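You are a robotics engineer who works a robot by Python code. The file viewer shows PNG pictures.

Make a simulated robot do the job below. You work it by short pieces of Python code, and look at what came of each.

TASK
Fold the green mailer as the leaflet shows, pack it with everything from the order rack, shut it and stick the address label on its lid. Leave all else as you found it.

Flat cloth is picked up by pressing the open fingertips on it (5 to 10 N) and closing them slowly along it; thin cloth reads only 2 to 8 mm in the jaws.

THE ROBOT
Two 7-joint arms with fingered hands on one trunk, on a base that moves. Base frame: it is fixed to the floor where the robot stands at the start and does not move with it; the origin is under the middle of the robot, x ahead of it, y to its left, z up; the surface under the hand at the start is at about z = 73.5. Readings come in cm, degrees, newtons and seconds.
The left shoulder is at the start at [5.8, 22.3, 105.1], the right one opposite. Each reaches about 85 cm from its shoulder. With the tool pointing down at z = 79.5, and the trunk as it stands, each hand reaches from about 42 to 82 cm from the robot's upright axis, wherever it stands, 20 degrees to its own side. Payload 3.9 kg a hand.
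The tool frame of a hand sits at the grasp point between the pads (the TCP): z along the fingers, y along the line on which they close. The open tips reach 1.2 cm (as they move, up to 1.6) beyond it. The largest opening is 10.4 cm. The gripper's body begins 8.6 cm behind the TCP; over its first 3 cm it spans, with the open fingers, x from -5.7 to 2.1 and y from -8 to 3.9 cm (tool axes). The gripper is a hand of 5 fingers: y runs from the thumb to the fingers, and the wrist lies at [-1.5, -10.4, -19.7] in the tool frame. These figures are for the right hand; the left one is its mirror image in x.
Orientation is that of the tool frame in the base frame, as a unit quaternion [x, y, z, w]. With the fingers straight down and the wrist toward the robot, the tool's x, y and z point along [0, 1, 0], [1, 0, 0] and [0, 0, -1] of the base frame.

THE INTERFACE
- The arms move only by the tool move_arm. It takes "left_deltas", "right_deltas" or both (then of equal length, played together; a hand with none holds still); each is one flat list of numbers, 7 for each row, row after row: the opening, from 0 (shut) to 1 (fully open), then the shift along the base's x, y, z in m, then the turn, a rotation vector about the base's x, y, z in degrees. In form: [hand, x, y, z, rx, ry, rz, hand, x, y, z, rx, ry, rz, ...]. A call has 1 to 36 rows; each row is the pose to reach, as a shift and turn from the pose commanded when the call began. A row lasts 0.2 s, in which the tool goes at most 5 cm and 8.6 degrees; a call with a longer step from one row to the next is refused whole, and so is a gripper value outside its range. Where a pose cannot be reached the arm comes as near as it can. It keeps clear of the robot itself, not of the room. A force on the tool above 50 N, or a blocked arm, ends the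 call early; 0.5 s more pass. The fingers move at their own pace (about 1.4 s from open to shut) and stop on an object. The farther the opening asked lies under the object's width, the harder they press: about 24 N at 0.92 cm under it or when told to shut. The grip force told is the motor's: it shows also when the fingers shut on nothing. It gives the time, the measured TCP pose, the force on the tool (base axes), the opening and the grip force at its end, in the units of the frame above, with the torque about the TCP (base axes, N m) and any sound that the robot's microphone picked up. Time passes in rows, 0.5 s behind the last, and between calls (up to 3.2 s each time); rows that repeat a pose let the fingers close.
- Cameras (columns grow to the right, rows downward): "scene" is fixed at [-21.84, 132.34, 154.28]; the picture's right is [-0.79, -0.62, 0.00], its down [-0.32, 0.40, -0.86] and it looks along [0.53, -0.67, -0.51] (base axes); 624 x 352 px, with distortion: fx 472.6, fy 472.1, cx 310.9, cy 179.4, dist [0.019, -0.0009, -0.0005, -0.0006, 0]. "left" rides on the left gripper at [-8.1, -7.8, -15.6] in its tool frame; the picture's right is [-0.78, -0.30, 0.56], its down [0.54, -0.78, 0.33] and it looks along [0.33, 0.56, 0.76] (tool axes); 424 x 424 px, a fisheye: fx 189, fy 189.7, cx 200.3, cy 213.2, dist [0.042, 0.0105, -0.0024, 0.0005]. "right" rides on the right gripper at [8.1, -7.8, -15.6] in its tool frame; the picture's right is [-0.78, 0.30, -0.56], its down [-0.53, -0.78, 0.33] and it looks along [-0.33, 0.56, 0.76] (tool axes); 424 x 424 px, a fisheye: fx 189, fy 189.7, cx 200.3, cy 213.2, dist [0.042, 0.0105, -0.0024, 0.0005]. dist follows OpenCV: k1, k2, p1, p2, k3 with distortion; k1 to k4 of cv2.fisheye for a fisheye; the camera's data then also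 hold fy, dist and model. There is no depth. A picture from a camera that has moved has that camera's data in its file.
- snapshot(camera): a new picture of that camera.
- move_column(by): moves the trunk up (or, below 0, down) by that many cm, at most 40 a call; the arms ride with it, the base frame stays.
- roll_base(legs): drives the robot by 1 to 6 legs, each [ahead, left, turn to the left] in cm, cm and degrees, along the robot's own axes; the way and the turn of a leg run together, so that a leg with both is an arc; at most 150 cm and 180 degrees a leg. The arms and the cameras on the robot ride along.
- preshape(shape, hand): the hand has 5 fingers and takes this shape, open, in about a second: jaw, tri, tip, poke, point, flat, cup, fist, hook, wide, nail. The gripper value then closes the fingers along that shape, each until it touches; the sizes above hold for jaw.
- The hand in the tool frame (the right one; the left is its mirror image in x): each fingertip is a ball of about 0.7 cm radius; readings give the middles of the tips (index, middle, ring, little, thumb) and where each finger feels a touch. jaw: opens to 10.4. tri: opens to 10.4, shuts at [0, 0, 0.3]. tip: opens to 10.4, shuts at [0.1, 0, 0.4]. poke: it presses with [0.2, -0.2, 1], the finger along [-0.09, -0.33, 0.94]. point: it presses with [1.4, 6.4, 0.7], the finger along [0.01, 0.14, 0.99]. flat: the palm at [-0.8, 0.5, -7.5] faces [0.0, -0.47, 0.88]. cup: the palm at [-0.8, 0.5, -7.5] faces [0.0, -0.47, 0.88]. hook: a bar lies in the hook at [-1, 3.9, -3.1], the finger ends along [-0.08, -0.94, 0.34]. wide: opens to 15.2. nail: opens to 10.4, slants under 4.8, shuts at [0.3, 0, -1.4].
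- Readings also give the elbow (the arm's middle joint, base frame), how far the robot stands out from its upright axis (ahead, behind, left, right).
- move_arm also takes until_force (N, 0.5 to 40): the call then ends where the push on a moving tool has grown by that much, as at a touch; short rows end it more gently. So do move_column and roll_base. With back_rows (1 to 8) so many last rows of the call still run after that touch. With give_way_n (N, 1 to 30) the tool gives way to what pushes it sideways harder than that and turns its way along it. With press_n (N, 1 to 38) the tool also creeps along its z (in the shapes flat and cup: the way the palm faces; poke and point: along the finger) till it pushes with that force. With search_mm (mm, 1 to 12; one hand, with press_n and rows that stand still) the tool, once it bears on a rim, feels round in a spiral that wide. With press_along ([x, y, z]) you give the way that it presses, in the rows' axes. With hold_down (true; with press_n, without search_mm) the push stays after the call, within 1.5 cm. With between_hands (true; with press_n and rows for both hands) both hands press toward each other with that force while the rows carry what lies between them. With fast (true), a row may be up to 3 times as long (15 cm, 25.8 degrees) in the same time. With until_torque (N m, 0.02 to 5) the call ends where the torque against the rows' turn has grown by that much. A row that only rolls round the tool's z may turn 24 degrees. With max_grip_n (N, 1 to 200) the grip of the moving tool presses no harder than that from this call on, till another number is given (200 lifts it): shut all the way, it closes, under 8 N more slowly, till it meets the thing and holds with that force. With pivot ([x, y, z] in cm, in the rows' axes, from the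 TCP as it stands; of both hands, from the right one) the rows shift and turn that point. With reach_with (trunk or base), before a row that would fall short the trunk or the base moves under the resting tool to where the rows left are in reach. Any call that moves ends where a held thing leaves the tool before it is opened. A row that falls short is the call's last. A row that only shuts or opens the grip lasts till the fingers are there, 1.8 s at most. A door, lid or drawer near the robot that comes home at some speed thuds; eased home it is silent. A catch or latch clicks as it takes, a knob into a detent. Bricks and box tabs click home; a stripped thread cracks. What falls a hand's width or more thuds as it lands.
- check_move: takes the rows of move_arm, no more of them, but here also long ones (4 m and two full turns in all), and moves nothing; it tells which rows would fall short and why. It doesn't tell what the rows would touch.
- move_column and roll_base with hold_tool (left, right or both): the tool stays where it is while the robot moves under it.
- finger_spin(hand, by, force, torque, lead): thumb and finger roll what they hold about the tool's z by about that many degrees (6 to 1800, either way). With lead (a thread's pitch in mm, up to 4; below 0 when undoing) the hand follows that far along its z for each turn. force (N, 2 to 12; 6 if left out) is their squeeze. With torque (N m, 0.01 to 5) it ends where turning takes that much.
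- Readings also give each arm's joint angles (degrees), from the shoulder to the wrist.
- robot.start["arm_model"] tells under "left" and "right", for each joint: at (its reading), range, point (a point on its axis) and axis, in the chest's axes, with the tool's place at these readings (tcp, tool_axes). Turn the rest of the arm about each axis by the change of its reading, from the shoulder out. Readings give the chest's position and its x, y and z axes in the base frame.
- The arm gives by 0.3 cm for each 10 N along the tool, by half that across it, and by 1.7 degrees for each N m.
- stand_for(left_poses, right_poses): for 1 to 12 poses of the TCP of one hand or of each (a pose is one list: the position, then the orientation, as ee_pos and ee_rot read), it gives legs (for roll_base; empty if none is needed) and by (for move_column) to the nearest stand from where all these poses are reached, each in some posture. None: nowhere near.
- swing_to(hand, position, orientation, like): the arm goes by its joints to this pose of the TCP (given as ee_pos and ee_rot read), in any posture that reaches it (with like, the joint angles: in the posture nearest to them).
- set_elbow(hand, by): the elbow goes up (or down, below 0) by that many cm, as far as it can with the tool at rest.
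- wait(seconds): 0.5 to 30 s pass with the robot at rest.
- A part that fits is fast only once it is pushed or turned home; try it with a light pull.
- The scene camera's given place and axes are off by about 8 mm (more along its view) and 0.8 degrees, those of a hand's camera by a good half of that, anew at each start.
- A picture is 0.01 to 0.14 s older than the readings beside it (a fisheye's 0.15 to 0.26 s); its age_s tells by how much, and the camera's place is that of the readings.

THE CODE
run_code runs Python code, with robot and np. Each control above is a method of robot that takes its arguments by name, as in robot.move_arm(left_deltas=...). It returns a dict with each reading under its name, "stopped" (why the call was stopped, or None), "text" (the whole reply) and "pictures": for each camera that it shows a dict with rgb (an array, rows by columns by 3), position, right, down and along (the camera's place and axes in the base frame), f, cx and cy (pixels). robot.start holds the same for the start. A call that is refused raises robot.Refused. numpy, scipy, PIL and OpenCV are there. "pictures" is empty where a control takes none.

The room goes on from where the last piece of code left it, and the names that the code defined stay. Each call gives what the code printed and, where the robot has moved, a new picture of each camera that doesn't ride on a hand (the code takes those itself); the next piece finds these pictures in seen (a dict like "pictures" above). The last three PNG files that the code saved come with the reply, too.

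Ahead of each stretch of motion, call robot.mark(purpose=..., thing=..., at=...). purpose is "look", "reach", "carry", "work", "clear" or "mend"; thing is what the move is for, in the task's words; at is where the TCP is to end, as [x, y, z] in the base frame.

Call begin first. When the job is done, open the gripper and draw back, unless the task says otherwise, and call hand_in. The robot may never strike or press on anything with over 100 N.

Request:
begin()

```text
The code runs in /workdir/runs/start0.
time_s: 0.0
left_ee_pos: [47.49, 34.88, 93.44]
left_ee_rot: [0.707, 0.708, -0.001, -0.001]
left_wrist_force: [-0.6, -0.4, -0.2]
left_ft_torque: [0.01, 0.0, 0.02]
left_width: 10.38
left_grasp_force: 0.0
left_shape: jaw
left_fingertips: [[-0.6, 5.85, 0.25], [1.11, 5.89, 0.37], [2.88, 5.99, 0.06], [4.28, 5.68, -1.89], [0.0, -5.97, 0.14]]
left_joint angles: [49.6, 53.1, -4.7, 119.9, 56.6, -106.6, 27.4]
left_elbow: [20.15, 48.33, 91.08]
right_ee_pos: [54.97, -11.22, 98.44]
right_ee_rot: [0.708, 0.707, -0.001, 0.0]
right_wrist_force: [-0.8, -0.4, -0.4]
right_ft_torque: [-0.01, -0.01, 0.02]
right_width: 10.34
right_grasp_force: 0.0
right_shape: jaw
right_fingertips: [[0.53, 5.83, 0.32], [-1.07, 5.86, 0.34], [-2.77, 5.88, 0.01], [-4.29, 5.69, -1.93], [-0.03, -5.85, 0.29]]
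right_joint angles: [96.1, 31.6, -60.7, 104.4, -121.9, 102.2, -119.6]
right_elbow: [34.56, -37.85, 104.23]
trunk travel left (down, up): [-17.5, 21.6]
robot x, y, heading: [-0.33, -0.07, 0.0]
stands out: [62.6, 42.4, 56.5, 45.3]
chest position: [2.07, 0.06, 105.66]
chest axes: [[0.9857, -0.0002, -0.1685], [0.0, 1.0, -0.0009], [0.1685, 0.0009, 0.9857]]
at 0 s; pictures: scene
```

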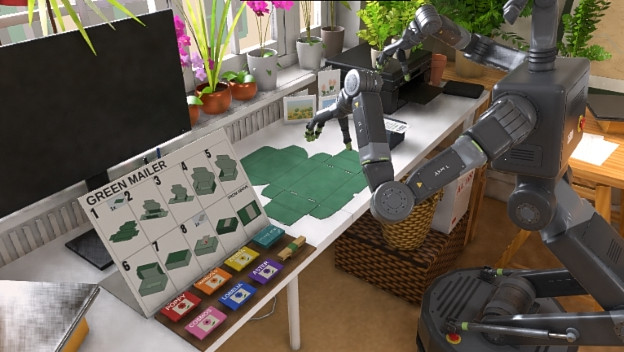

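```python
from PIL import Image
import cv2, os, json
print(robot.start.keys())
P={}
for c in ['scene','left','right']:
    r=robot.snapshot(camera=c)
    p=r['pictures'][c]; P[c]=p
    print(c,{k:v for k,v in p.items() if k!='rgb'})
    im=Image.fromarray(p['rgb'])
    im.resize((im.width*(3 if c=='scene' else 2),im.height*(3 if c=='scene' else 2)),Image.LANCZOS).save(f'{c}0.png')
print(robot.start['arm_model'])
print([m for m in dir(robot) if not m.startswith('_')])
```

```text
dict_keys(['stopped', 'text', 'time_s', 'left_ee_pos', 'left_ee_rot', 'left_wrist_force', 'left_ft_torque', 'left_width', 'left_grasp_force', 'left_shape', 'left_fingertips', 'left_joint angles', 'left_elbow', 'right_ee_pos', 'right_ee_rot', 'right_wrist_force', 'right_ft_torque', 'right_width', 'right_grasp_force', 'right_shape', 'right_fingertips', 'right_joint angles', 'right_elbow', 'trunk travel left (down, up)', 'robot x, y, heading', 'stands out', 'chest position', 'chest axes', 'pictures', 'arm_model'])
scene {'position': array([-21.84, 132.34, 154.28]), 'right': array([-0.7857, -0.6186,  0.    ]), 'down': array([-0.3176,  0.4034, -0.8581]), 'along': array([ 0.5309, -0.6742, -0.5134]), 'f': 472.6, 'cx': 310.9, 'cy': 179.4, 'fy': 472.1, 'dist': array([ 0.019 , -0.0009, -0.0005, -0.0006,  0.    ]), 'model': 'radial', 'age_s': 0.02}
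left {'position': array([ 39.63,  26.62, 109.15]), 'right': array([-0.2966, -0.7769, -0.5555]), 'down': array([-0.7777,  0.5341, -0.3316]), 'along': array([ 0.5543,  0.3336, -0.7626]), 'f': 189.0, 'cx': 200.3, 'cy': 213.2, 'fy': 189.7, 'dist': array([ 0.042 ,  0.0105, -0.0024,  0.0005]), 'model': 'fisheye', 'age_s': 0.213}
right {'position': array([ 47.11,  -3.19, 114.07]), 'right': array([ 0.2979, -0.7756,  0.5566]), 'down': array([-0.777 , -0.5358, -0.3306]), 'along': array([ 0.5546, -0.334 , -0.7622]), 'f': 189.0, 'cx': 200.3, 'cy': 213.2, 'fy': 189.7, 'dist': array([ 0.042 ,  0.0105, -0.0024,  0.0005]), 'model': 'fisheye', 'age_s': 0.249}
{'left': {'at': [49.55, 53.1, -4.69, 119.87, 56.58, -106.65, 27.42], 'range': [[-66.0, 170.0], [-23.0, 147.0], [-147.0, 147.0], [2.0, 144.0], [-164.0, 164.0], [-115.0, 115.0], [-172.0, 172.0]], 'point': [[3.78, 15.25, 0.05], [3.78, 22.21, 0.06], [8.28, 30.07, -3.75], [20.16, 48.32, -11.21], [25.27, 45.38, -3.28], [32.98, 36.3, 13.48], [36.98, 36.31, 9.71]], 'axis': [[0.0002, -1.0, -0.0009], [0.6473, -0.0006, 0.7623], [-0.4575, -0.8001, 0.3879], [0.5547, -0.5978, -0.5788], [-0.3748, 0.4416, -0.8152], [-0.3146, -0.8877, -0.3362], [-0.7282, -0.0015, 0.6854]], 'slides': [False, False, False, False, False, False, False], 'tcp': [46.61, 34.84, -4.2], 'tool_axes': [[-0.0011, 1.0, 0.001], [0.9856, 0.0009, 0.1691], [0.1691, 0.0012, -0.9856]]}, 'right': {'at': [96.12, 31.58, -60.65, 104.43, -121.94, 102.21, -119.62], 'range': [[-66.0, 170.0], [-23.0, 147.0], [-147.0, 147.0], [2.0, 144.0], [-164.0, 164.0], [-115.0, 115.0], [-172.0, 172.0]], 'point': [[3.79, -15.45, 0.02], [3.79, -22.4, 0.02], [12.11, -27.55, 0.92], [32.34, -38.07, 4.1], [35.89, -30.5, 9.36], [39.52, -13.04, 19.59], [43.53, -13.03, 15.83]], 'axis': [[0.0002, -1.0, -0.0009], [0.1085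, 0.0009, -0.9941], [0.847, -0.5236, 0.0919], [-0.3496, -0.4184, 0.8383], [0.1768, 0.8492, 0.4975], [-0.5958, 0.4947, -0.6327], [0.7283, 0.0008, -0.6852]], 'slides': [False, False, False, False, False, False, False], 'tcp': [53.16, -11.52, 1.92], 'tool_axes': [[-0.0002, 1.0, 0.0009], [0.9856, 0.0, 0.1693], [0.1693, 0.001, -0.9856]]}}
['Refused', 'start']
at 0 s; pictures: scene0.png, left0.png, right0.png
```

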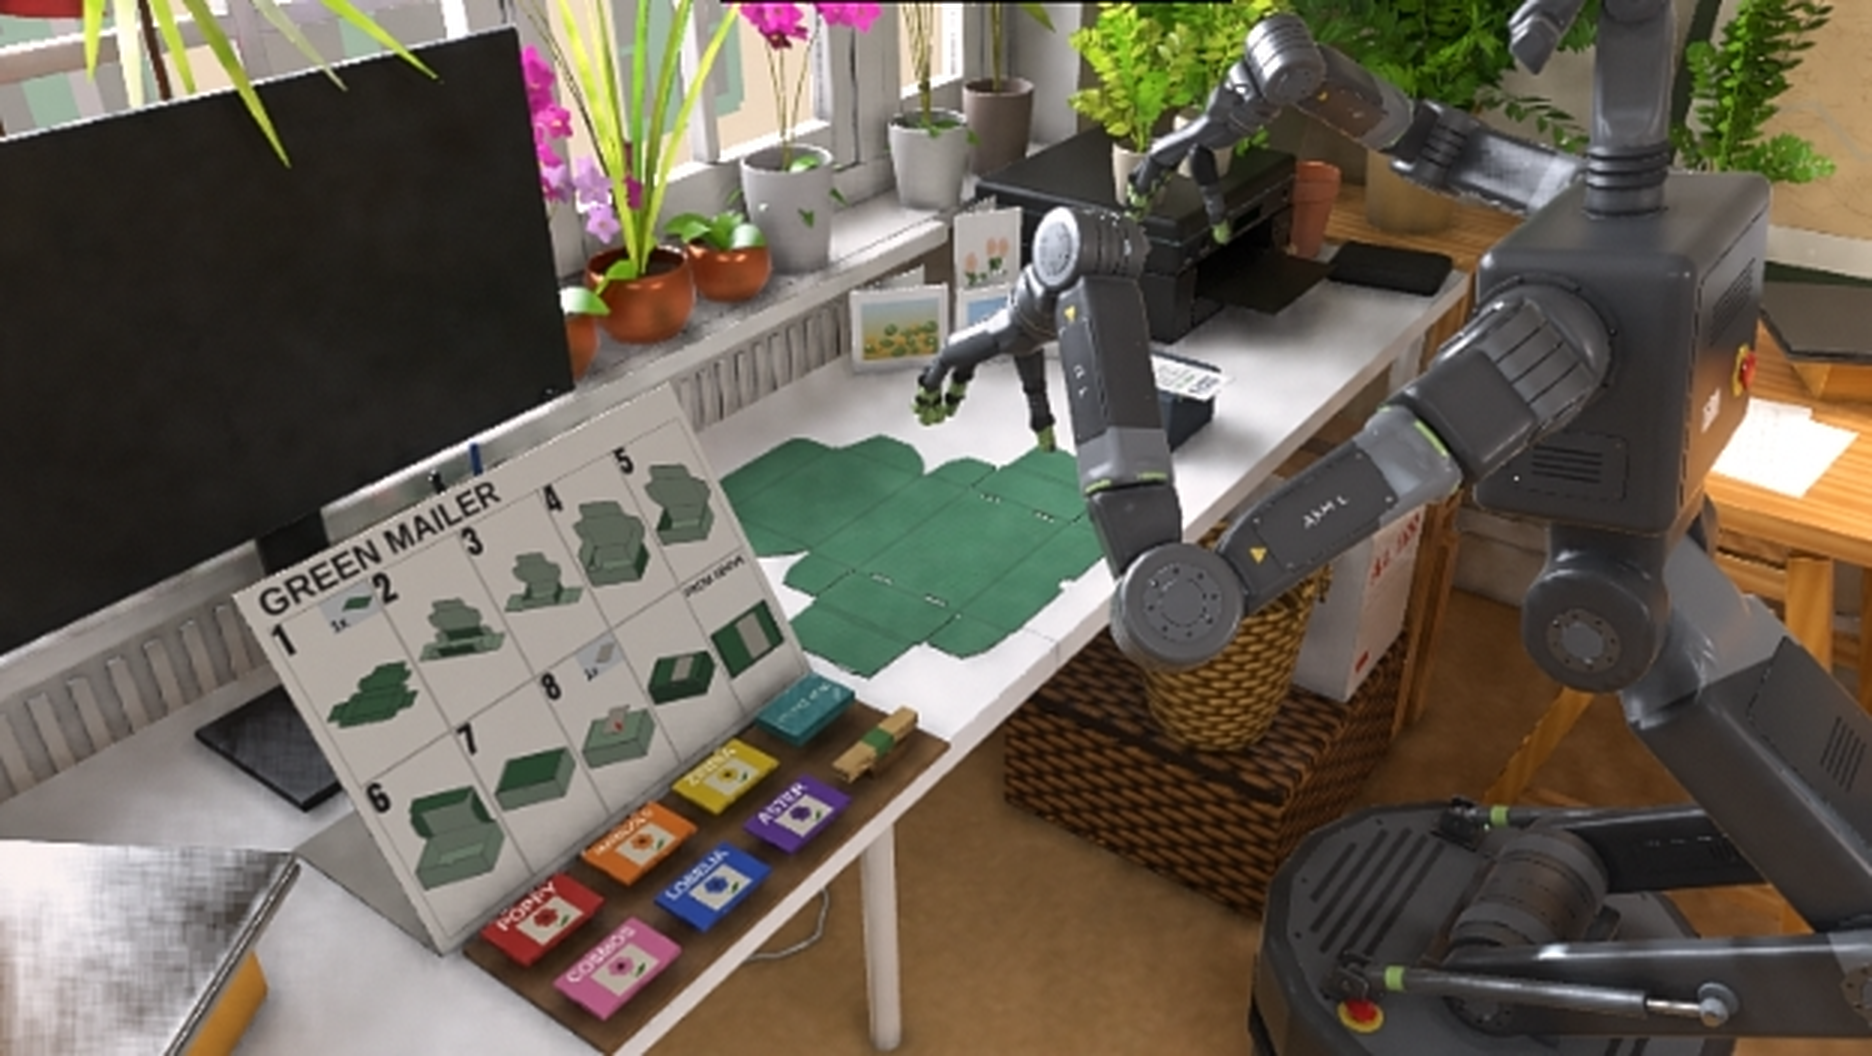

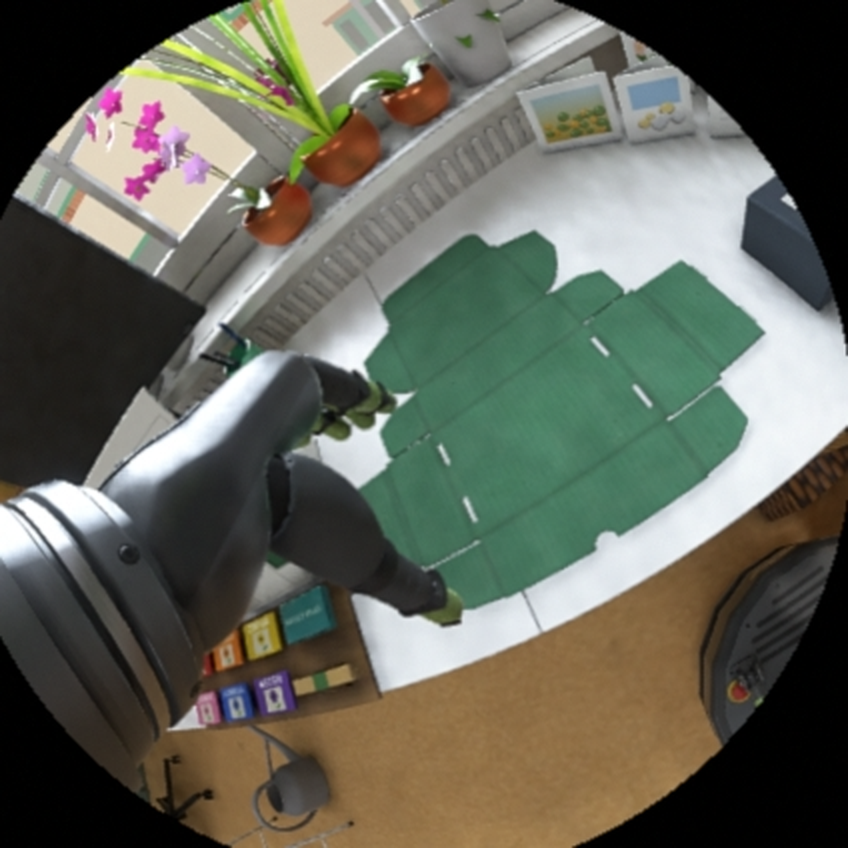

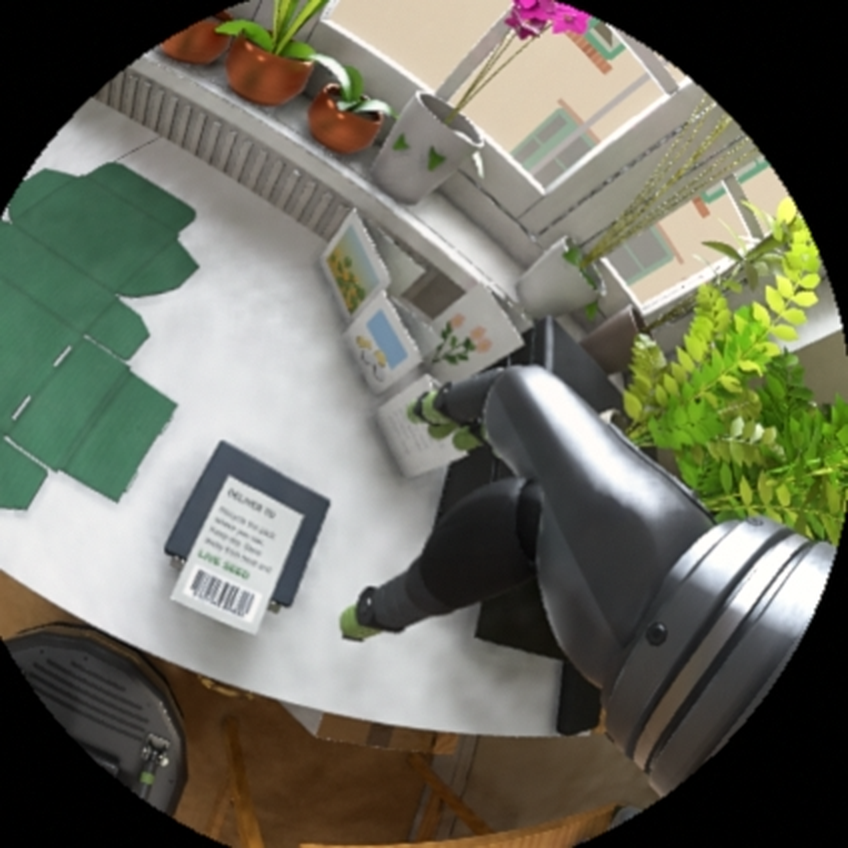

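```python
from scipy.spatial.transform import Rotation as R
def proj(p,X):
    X=np.asarray(X,float); sh=X.shape[:-1]; X=X.reshape(-1,3)-p['position']
    c=np.stack([X@p['right'],X@p['down'],X@p['along']],1)
    d=p['dist']
    if p['model']=='fisheye':
        r=np.hypot(c[:,0],c[:,1])+1e-9; th=np.arctan2(r,c[:,2])
        td=th*(1+d[0]*th**2+d[1]*th**4+d[2]*th**6+d[3]*th**8)
        u=p['f']*td*c[:,0]/r+p['cx']; v=p['fy']*td*c[:,1]/r+p['cy']
    else:
        x=c[:,0]/c[:,2]; y=c[:,1]/c[:,2]; r2=x*x+y*y
        k=1+d[0]*r2+d[1]*r2**2+d[4]*r2**3
        u=p['f']*(x*k+2*d[2]*x*y+d[3]*(r2+2*x*x))+p['cx']; v=p['fy']*(y*k+d[2]*(r2+2*y*y)+2*d[3]*x*y)+p['cy']
    return np.stack([u,v],1).reshape(sh+(2,))
def ray(p,u,v):
    pt=np.array([[[u,v]]],float); K=np.array([[p['f'],0,p['cx']],[0,p['fy'],p['cy']],[0,0,1]])
    if p['model']=='fisheye':
        x=(u-p['cx'])/p['f']; y=(v-p['cy'])/p['fy']; td=np.hypot(x,y)+1e-12; th=td; d=p['dist']
        for i in range(20): th=td/(1+d[0]*th**2+d[1]*th**4+d[2]*th**6+d[3]*th**8)
        c=np.array([np.sin(th)*x/td,np.sin(th)*y/td,np.cos(th)])
    else:
        q=cv2.undistortPoints(pt,K,np.array(p['dist']))[0,0]; c=np.array([q[0],q[1],1])
    w=c[0]*p['right']+c[1]*p['down']+c[2]*p['along']
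    return w/np.linalg.norm(w)
def onz(p,u,v,z=73.5):
    w=ray(p,u,v); return p['position']+w*(z-p['position'][2])/w[2]
def tri(obs):
    A=np.zeros((3,3));b=np.zeros(3)
    for p,u,v in obs:
        w=ray(p,u,v);M=np.eye(3)-np.outer(w,w);A+=M;b+=M@p['position']
    X=np.linalg.solve(A,b)
    return X,[float(np.linalg.norm(np.cross(X-p['position'],ray(p,u,v)))) for p,u,v in obs]
def ortho(p,x0,x1,y0,y1,z=73.5,s=15,grid=5,name=None):
    # image up = +x, left = +y
    H=int((x1-x0)*s);W=int((y1-y0)*s)
    xs=x1-(np.arange(H)+.5)/s; ys=y1-(np.arange(W)+.5)/s
    X=np.stack(list(np.meshgrid(xs,ys,indexing='ij'))+[np.full((H,W),z)],-1)
    uv=proj(p,X).astype(np.float32)
    im=cv2.remap(p['rgb'],uv[...,0],uv[...,1],cv2.INTER_CUBIC).copy()
    if grid:
        ov=im.copy()
        for x in np.arange(np.ceil(x0/grid)*grid,x1,grid):
            r=int((x1-x)*s);cv2.line(ov,(0,r),(W,r),(255,0,0),1);cv2.putText(im,f'{x:g}',(2,r-2),0,0.45,(255,255,0),1);cv2.putText(ov,f'{x:g}',(2,r-2),0,0.45,(255,255,0),1)
        for y in np.arange(np.ceil(y0/grid)*grid,y1,grid):
            c=int((y1-y)*s);cv2.line(ov,(c,0),(c,H),(255,0,0),1);cv2.putText(im,f'{y:g}',(c+2,12),0,0.45,(255,255,0),1);cv2.putText(ov,f'{y:g}',(c+2,12),0,0.45,(255,255,0),1)
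        im=cv2.addWeighted(im,0.7,ov,0.3,0)
    if name: Image.fromarray(im).save(name)
    return im
def crop(p,u0,v0,u1,v1,k,name):
    im=Image.fromarray(p['rgb'][v0:v1,u0:u1]); im=im.resize((im.width*k,im.height*k),Image.BICUBIC); im.save(name)
ortho(P['left'],30,95,-15,65,s=16,name='a.png')
ortho(P['scene'],30,95,-15,100,s=12,name='b.png')
# leaflet average of multiple frames
fr=[robot.snapshot(camera='scene')['pictures']['scene']['rgb'].astype(float) for i in range(8)]
av=np.mean(fr,0).astype(np.uint8)
src=np.float32([[233,596],[672,382],[812,672],[445,952]])/3
M=cv2.getPerspectiveTransform(src,np.float32([[0,0],[1600,0],[1600,1000],[0,1000]]))
Image.fromarray(cv2.warpPerspective(av,M,(1600,1000),flags=cv2.INTER_LANCZOS4)).save('c.png')
```

```text
at 0 s; pictures: a.png, b.png, c.png
```

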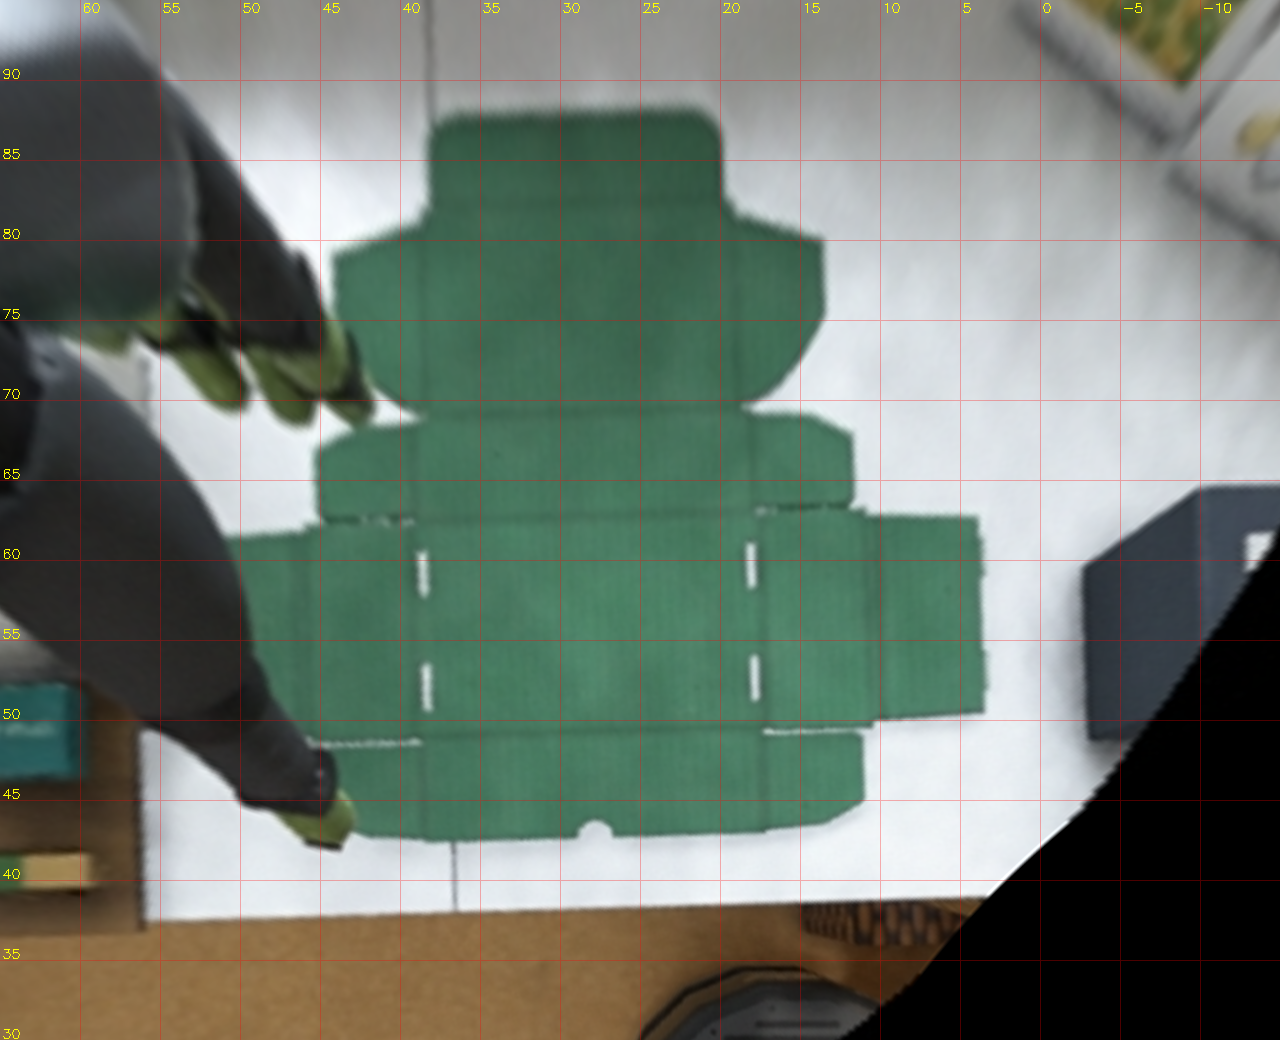

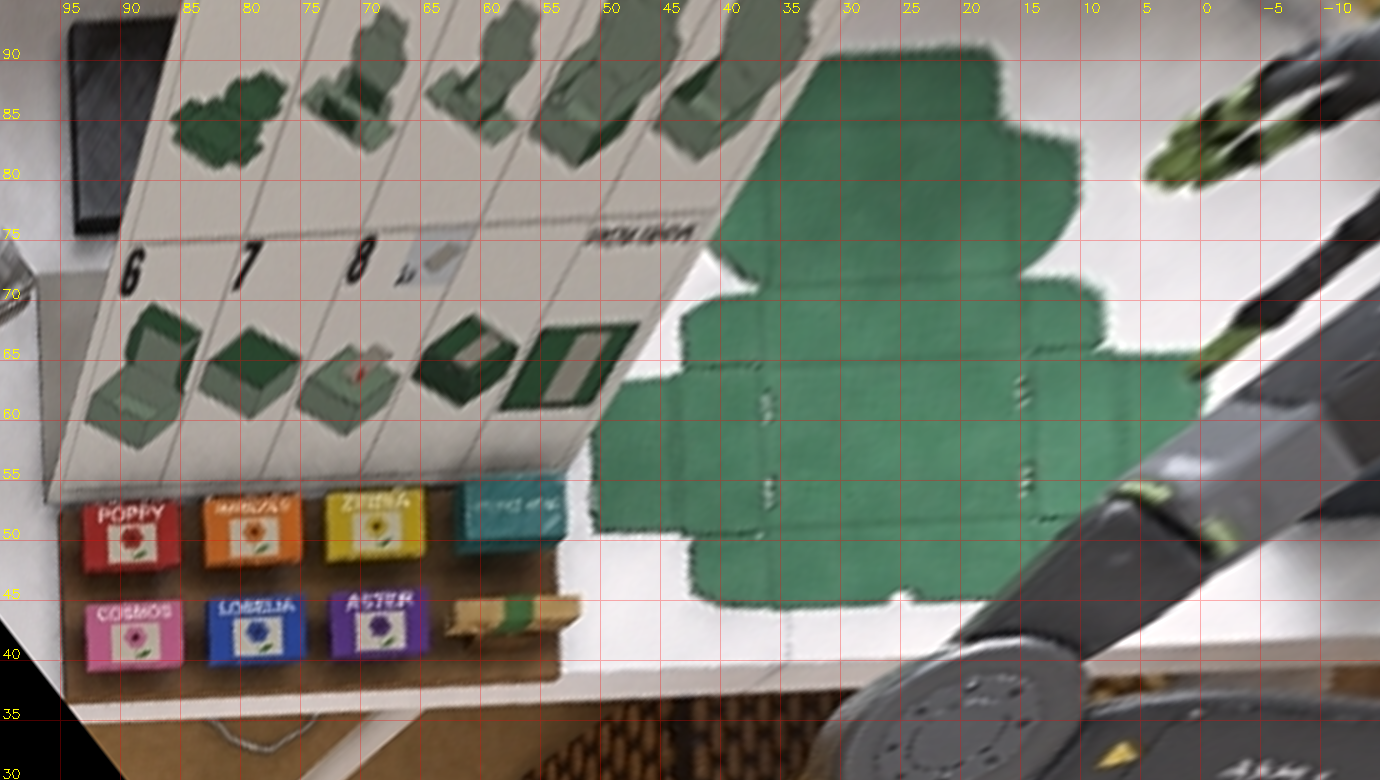

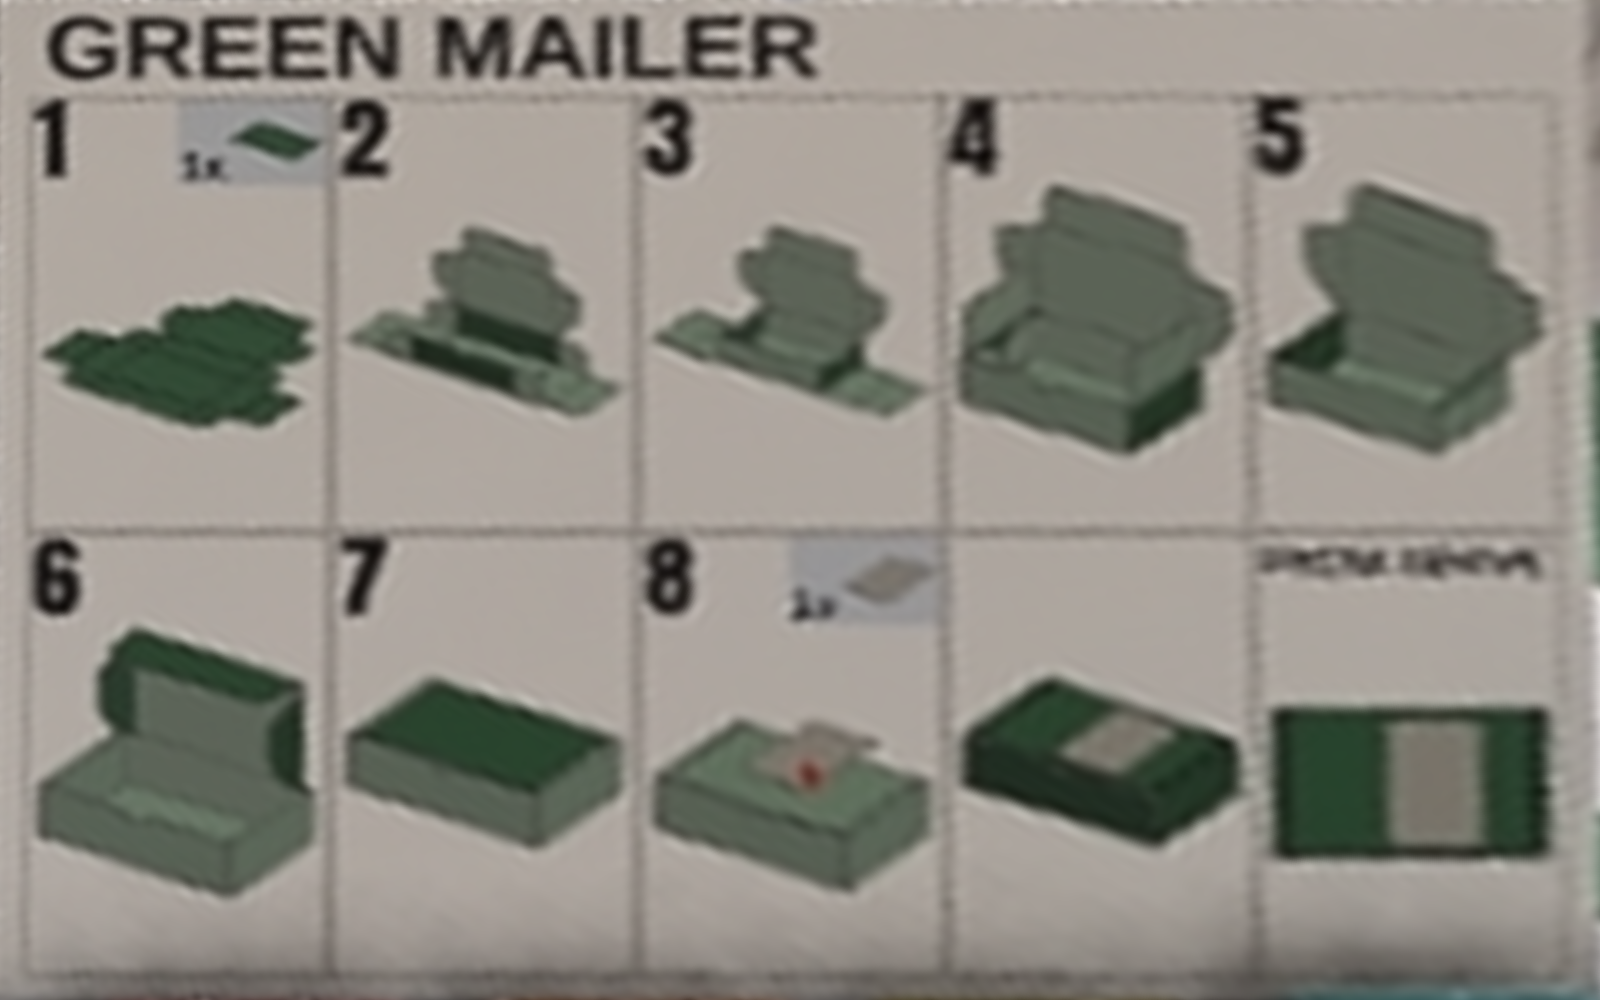

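```python
def snap(c,n=1):
    ps=[robot.snapshot(camera=c)['pictures'][c] for i in range(n)]
    p=dict(ps[-1]); p['rgb']=np.mean([q['rgb'].astype(float) for q in ps],0).round().astype(np.uint8); return p
P={c:snap(c,6) for c in ['scene','left','right']}
ortho(P['right'],30,95,-35,45,s=16,name='a.png')
crop(P['left'],160,100,400,320,6,'b.png')
crop(P['scene'],225,105,425,255,8,'c.png')
```

```text
at 0 s; pictures: a.png, b.png, c.png
```

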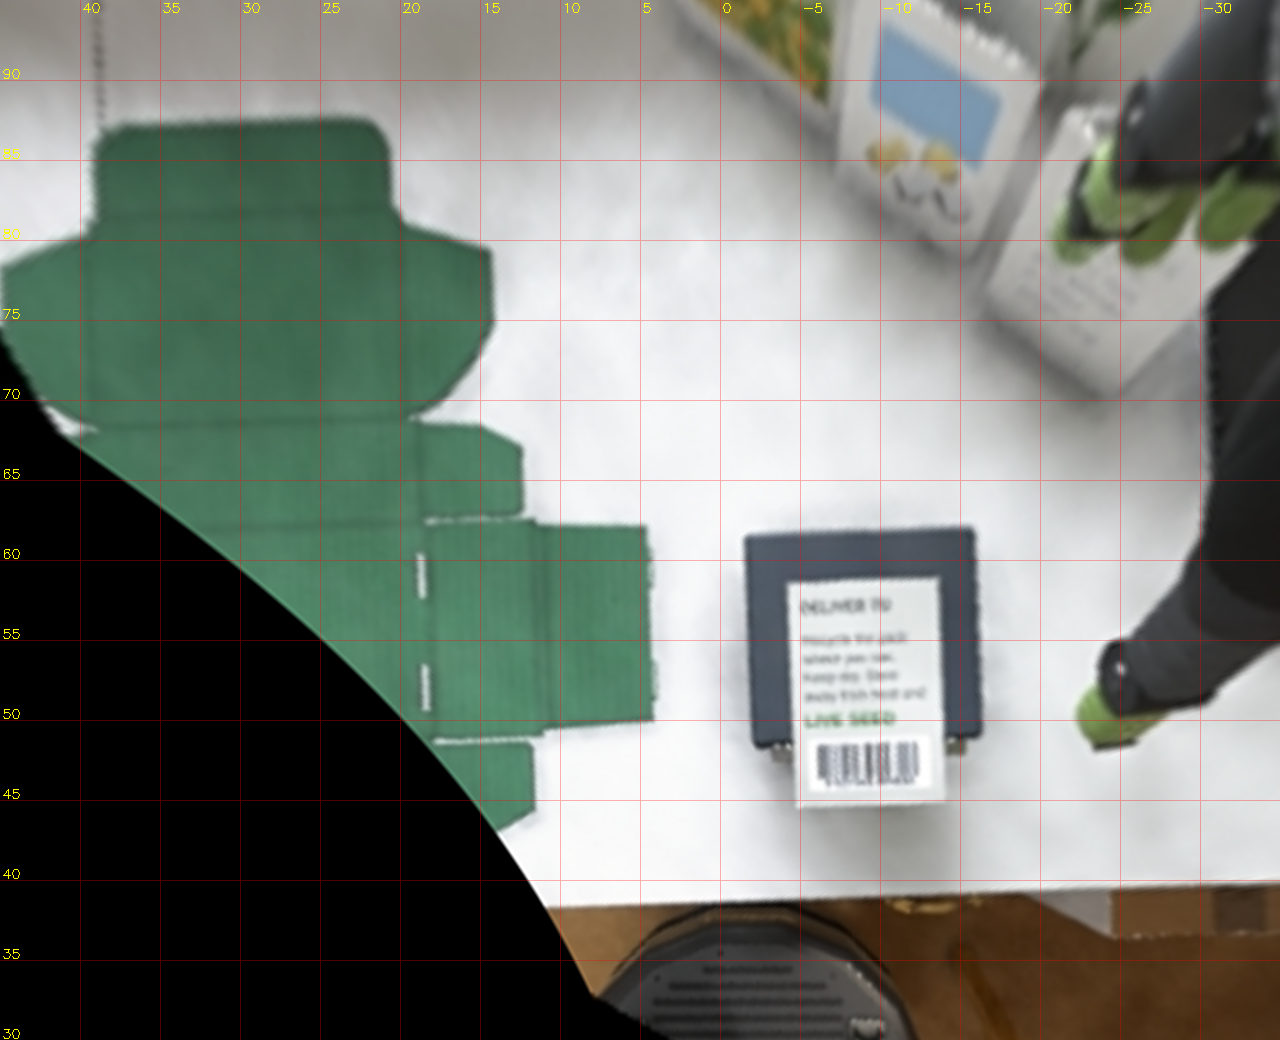

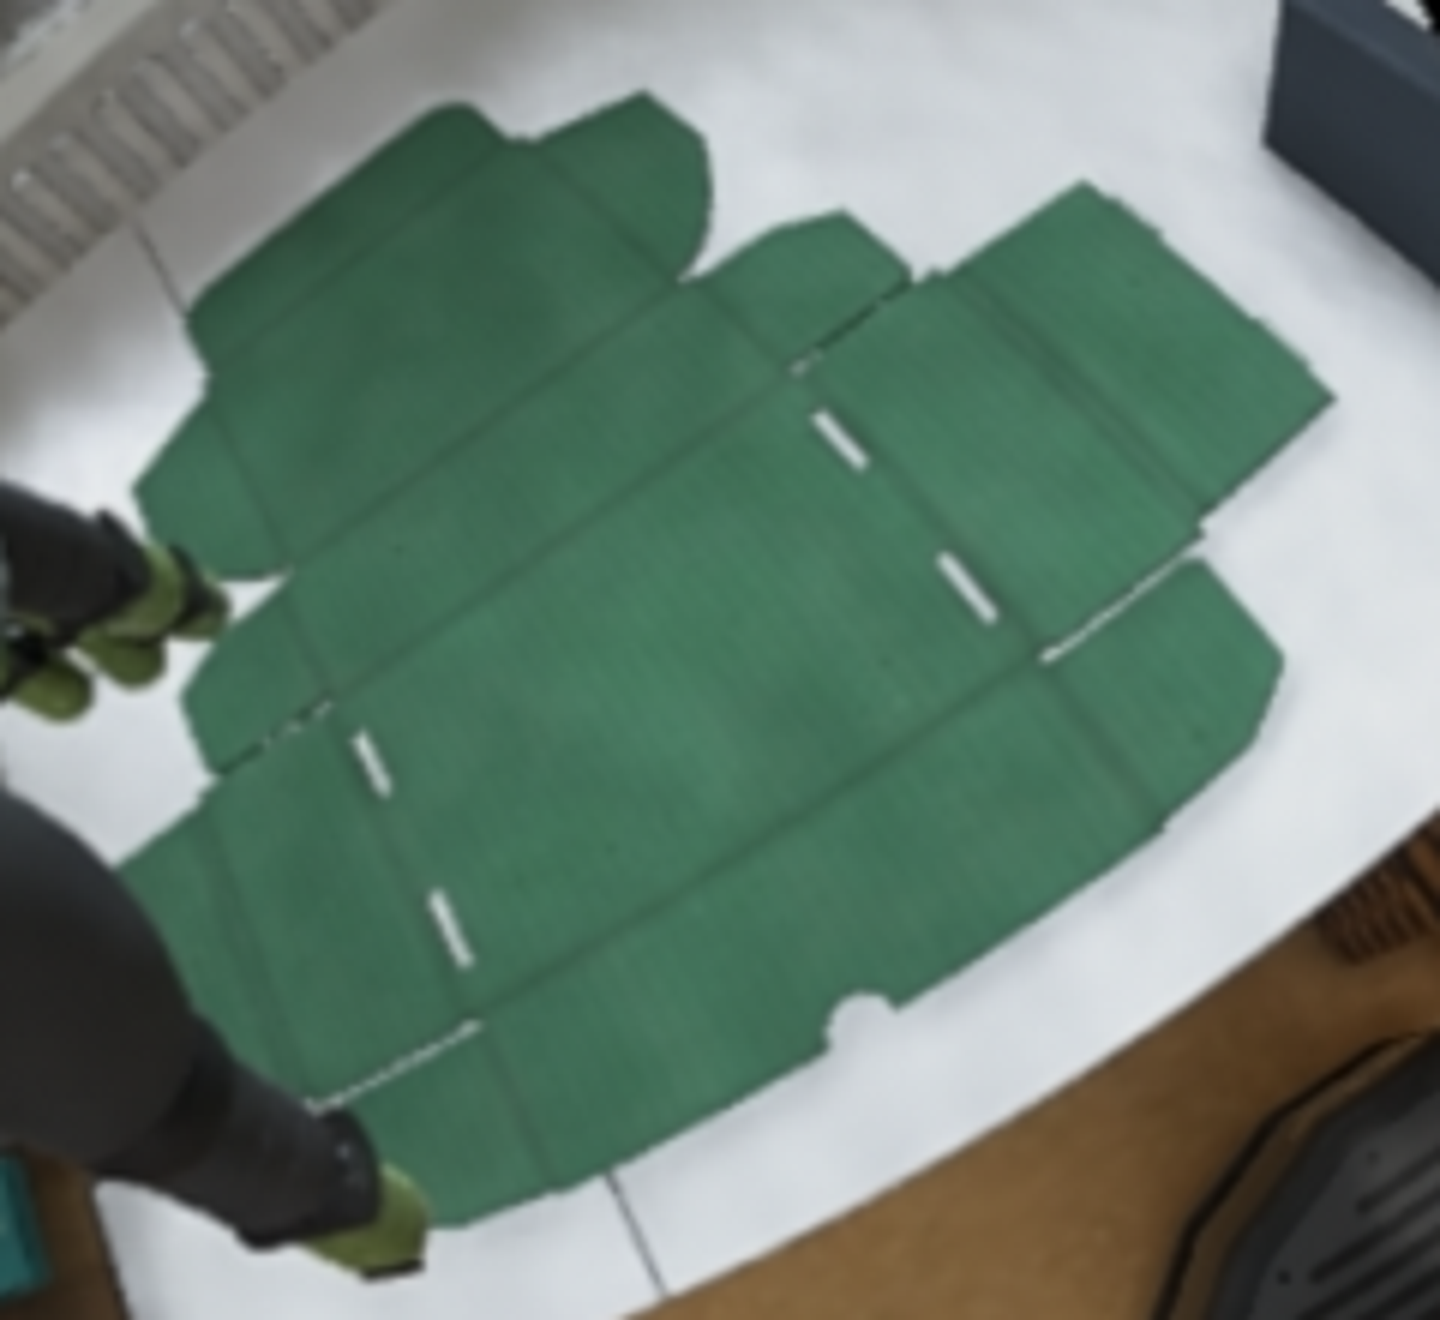

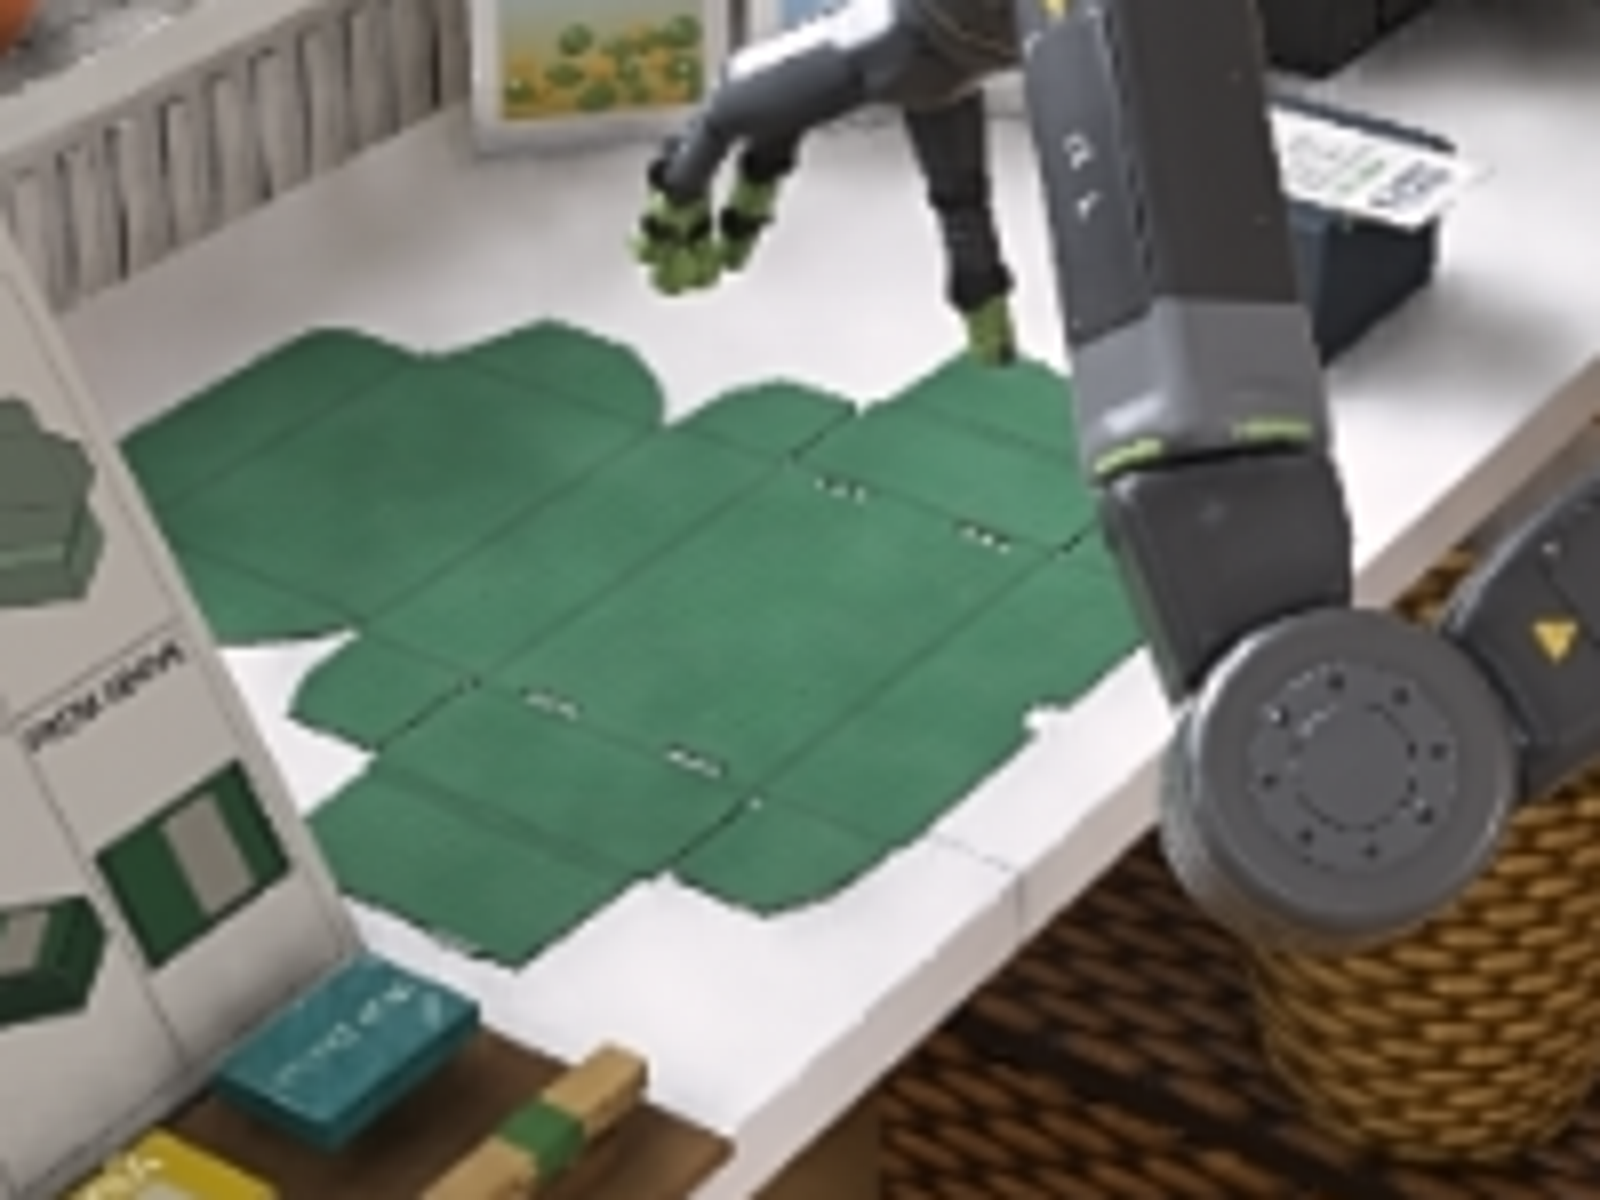

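```python
def rect(p,X,fov=30,n=700,up=(0,0,1),name=None):
    X=np.array(X,float); a=X-p['position']; a/=np.linalg.norm(a)
    r=np.cross(a,up); r/=np.linalg.norm(r); d=np.cross(a,r)
    t=np.tan(np.radians(fov/2)); g=np.linspace(-t,t,n)
    D=a[None,None]+g[None,:,None]*r+g[:,None,None]*d
    uv=proj(p,p['position']+D*10).astype(np.float32)
    im=cv2.remap(p['rgb'],uv[...,0],uv[...,1],cv2.INTER_CUBIC)
    if name: Image.fromarray(im).save(name)
    return im
a=rect(P['left'],[41.5,34.9,93.3],20); b=rect(P['left'],[53.4,35.5,93.3],25)
c=rect(P['right'],[49.1,-11.2,98.2],20); d=rect(P['right'],[60.8,-12,98.2],25)
Image.fromarray(np.vstack([np.hstack([a,b]),np.hstack([c,d])])).save('a.png')
crop(P['scene'],140,215,330,352,8,'b.png')
a=rect(P['left'],[46,68,75],35,800); b=rect(P['right'],[50,-8,80],35,800)
Image.fromarray(np.hstack([a,b])).save('c.png')
for nm,(u,v) in dict(b1=(1005/3,803/3),b2=(1262/3,915/3),b3=(1390/3,755/3),leg=(885/3,1045/3)).items(): print(nm,onz(P['scene'],u,v,0).round(1))
```

```text
b1 [ 77. -12.   0.]
b2 [ 33.2 -15.5   0. ]
b3 [ 33.1 -62.    0. ]
leg [61.7 36.5  0. ]
at 0 s; pictures: a.png, b.png, c.png
```

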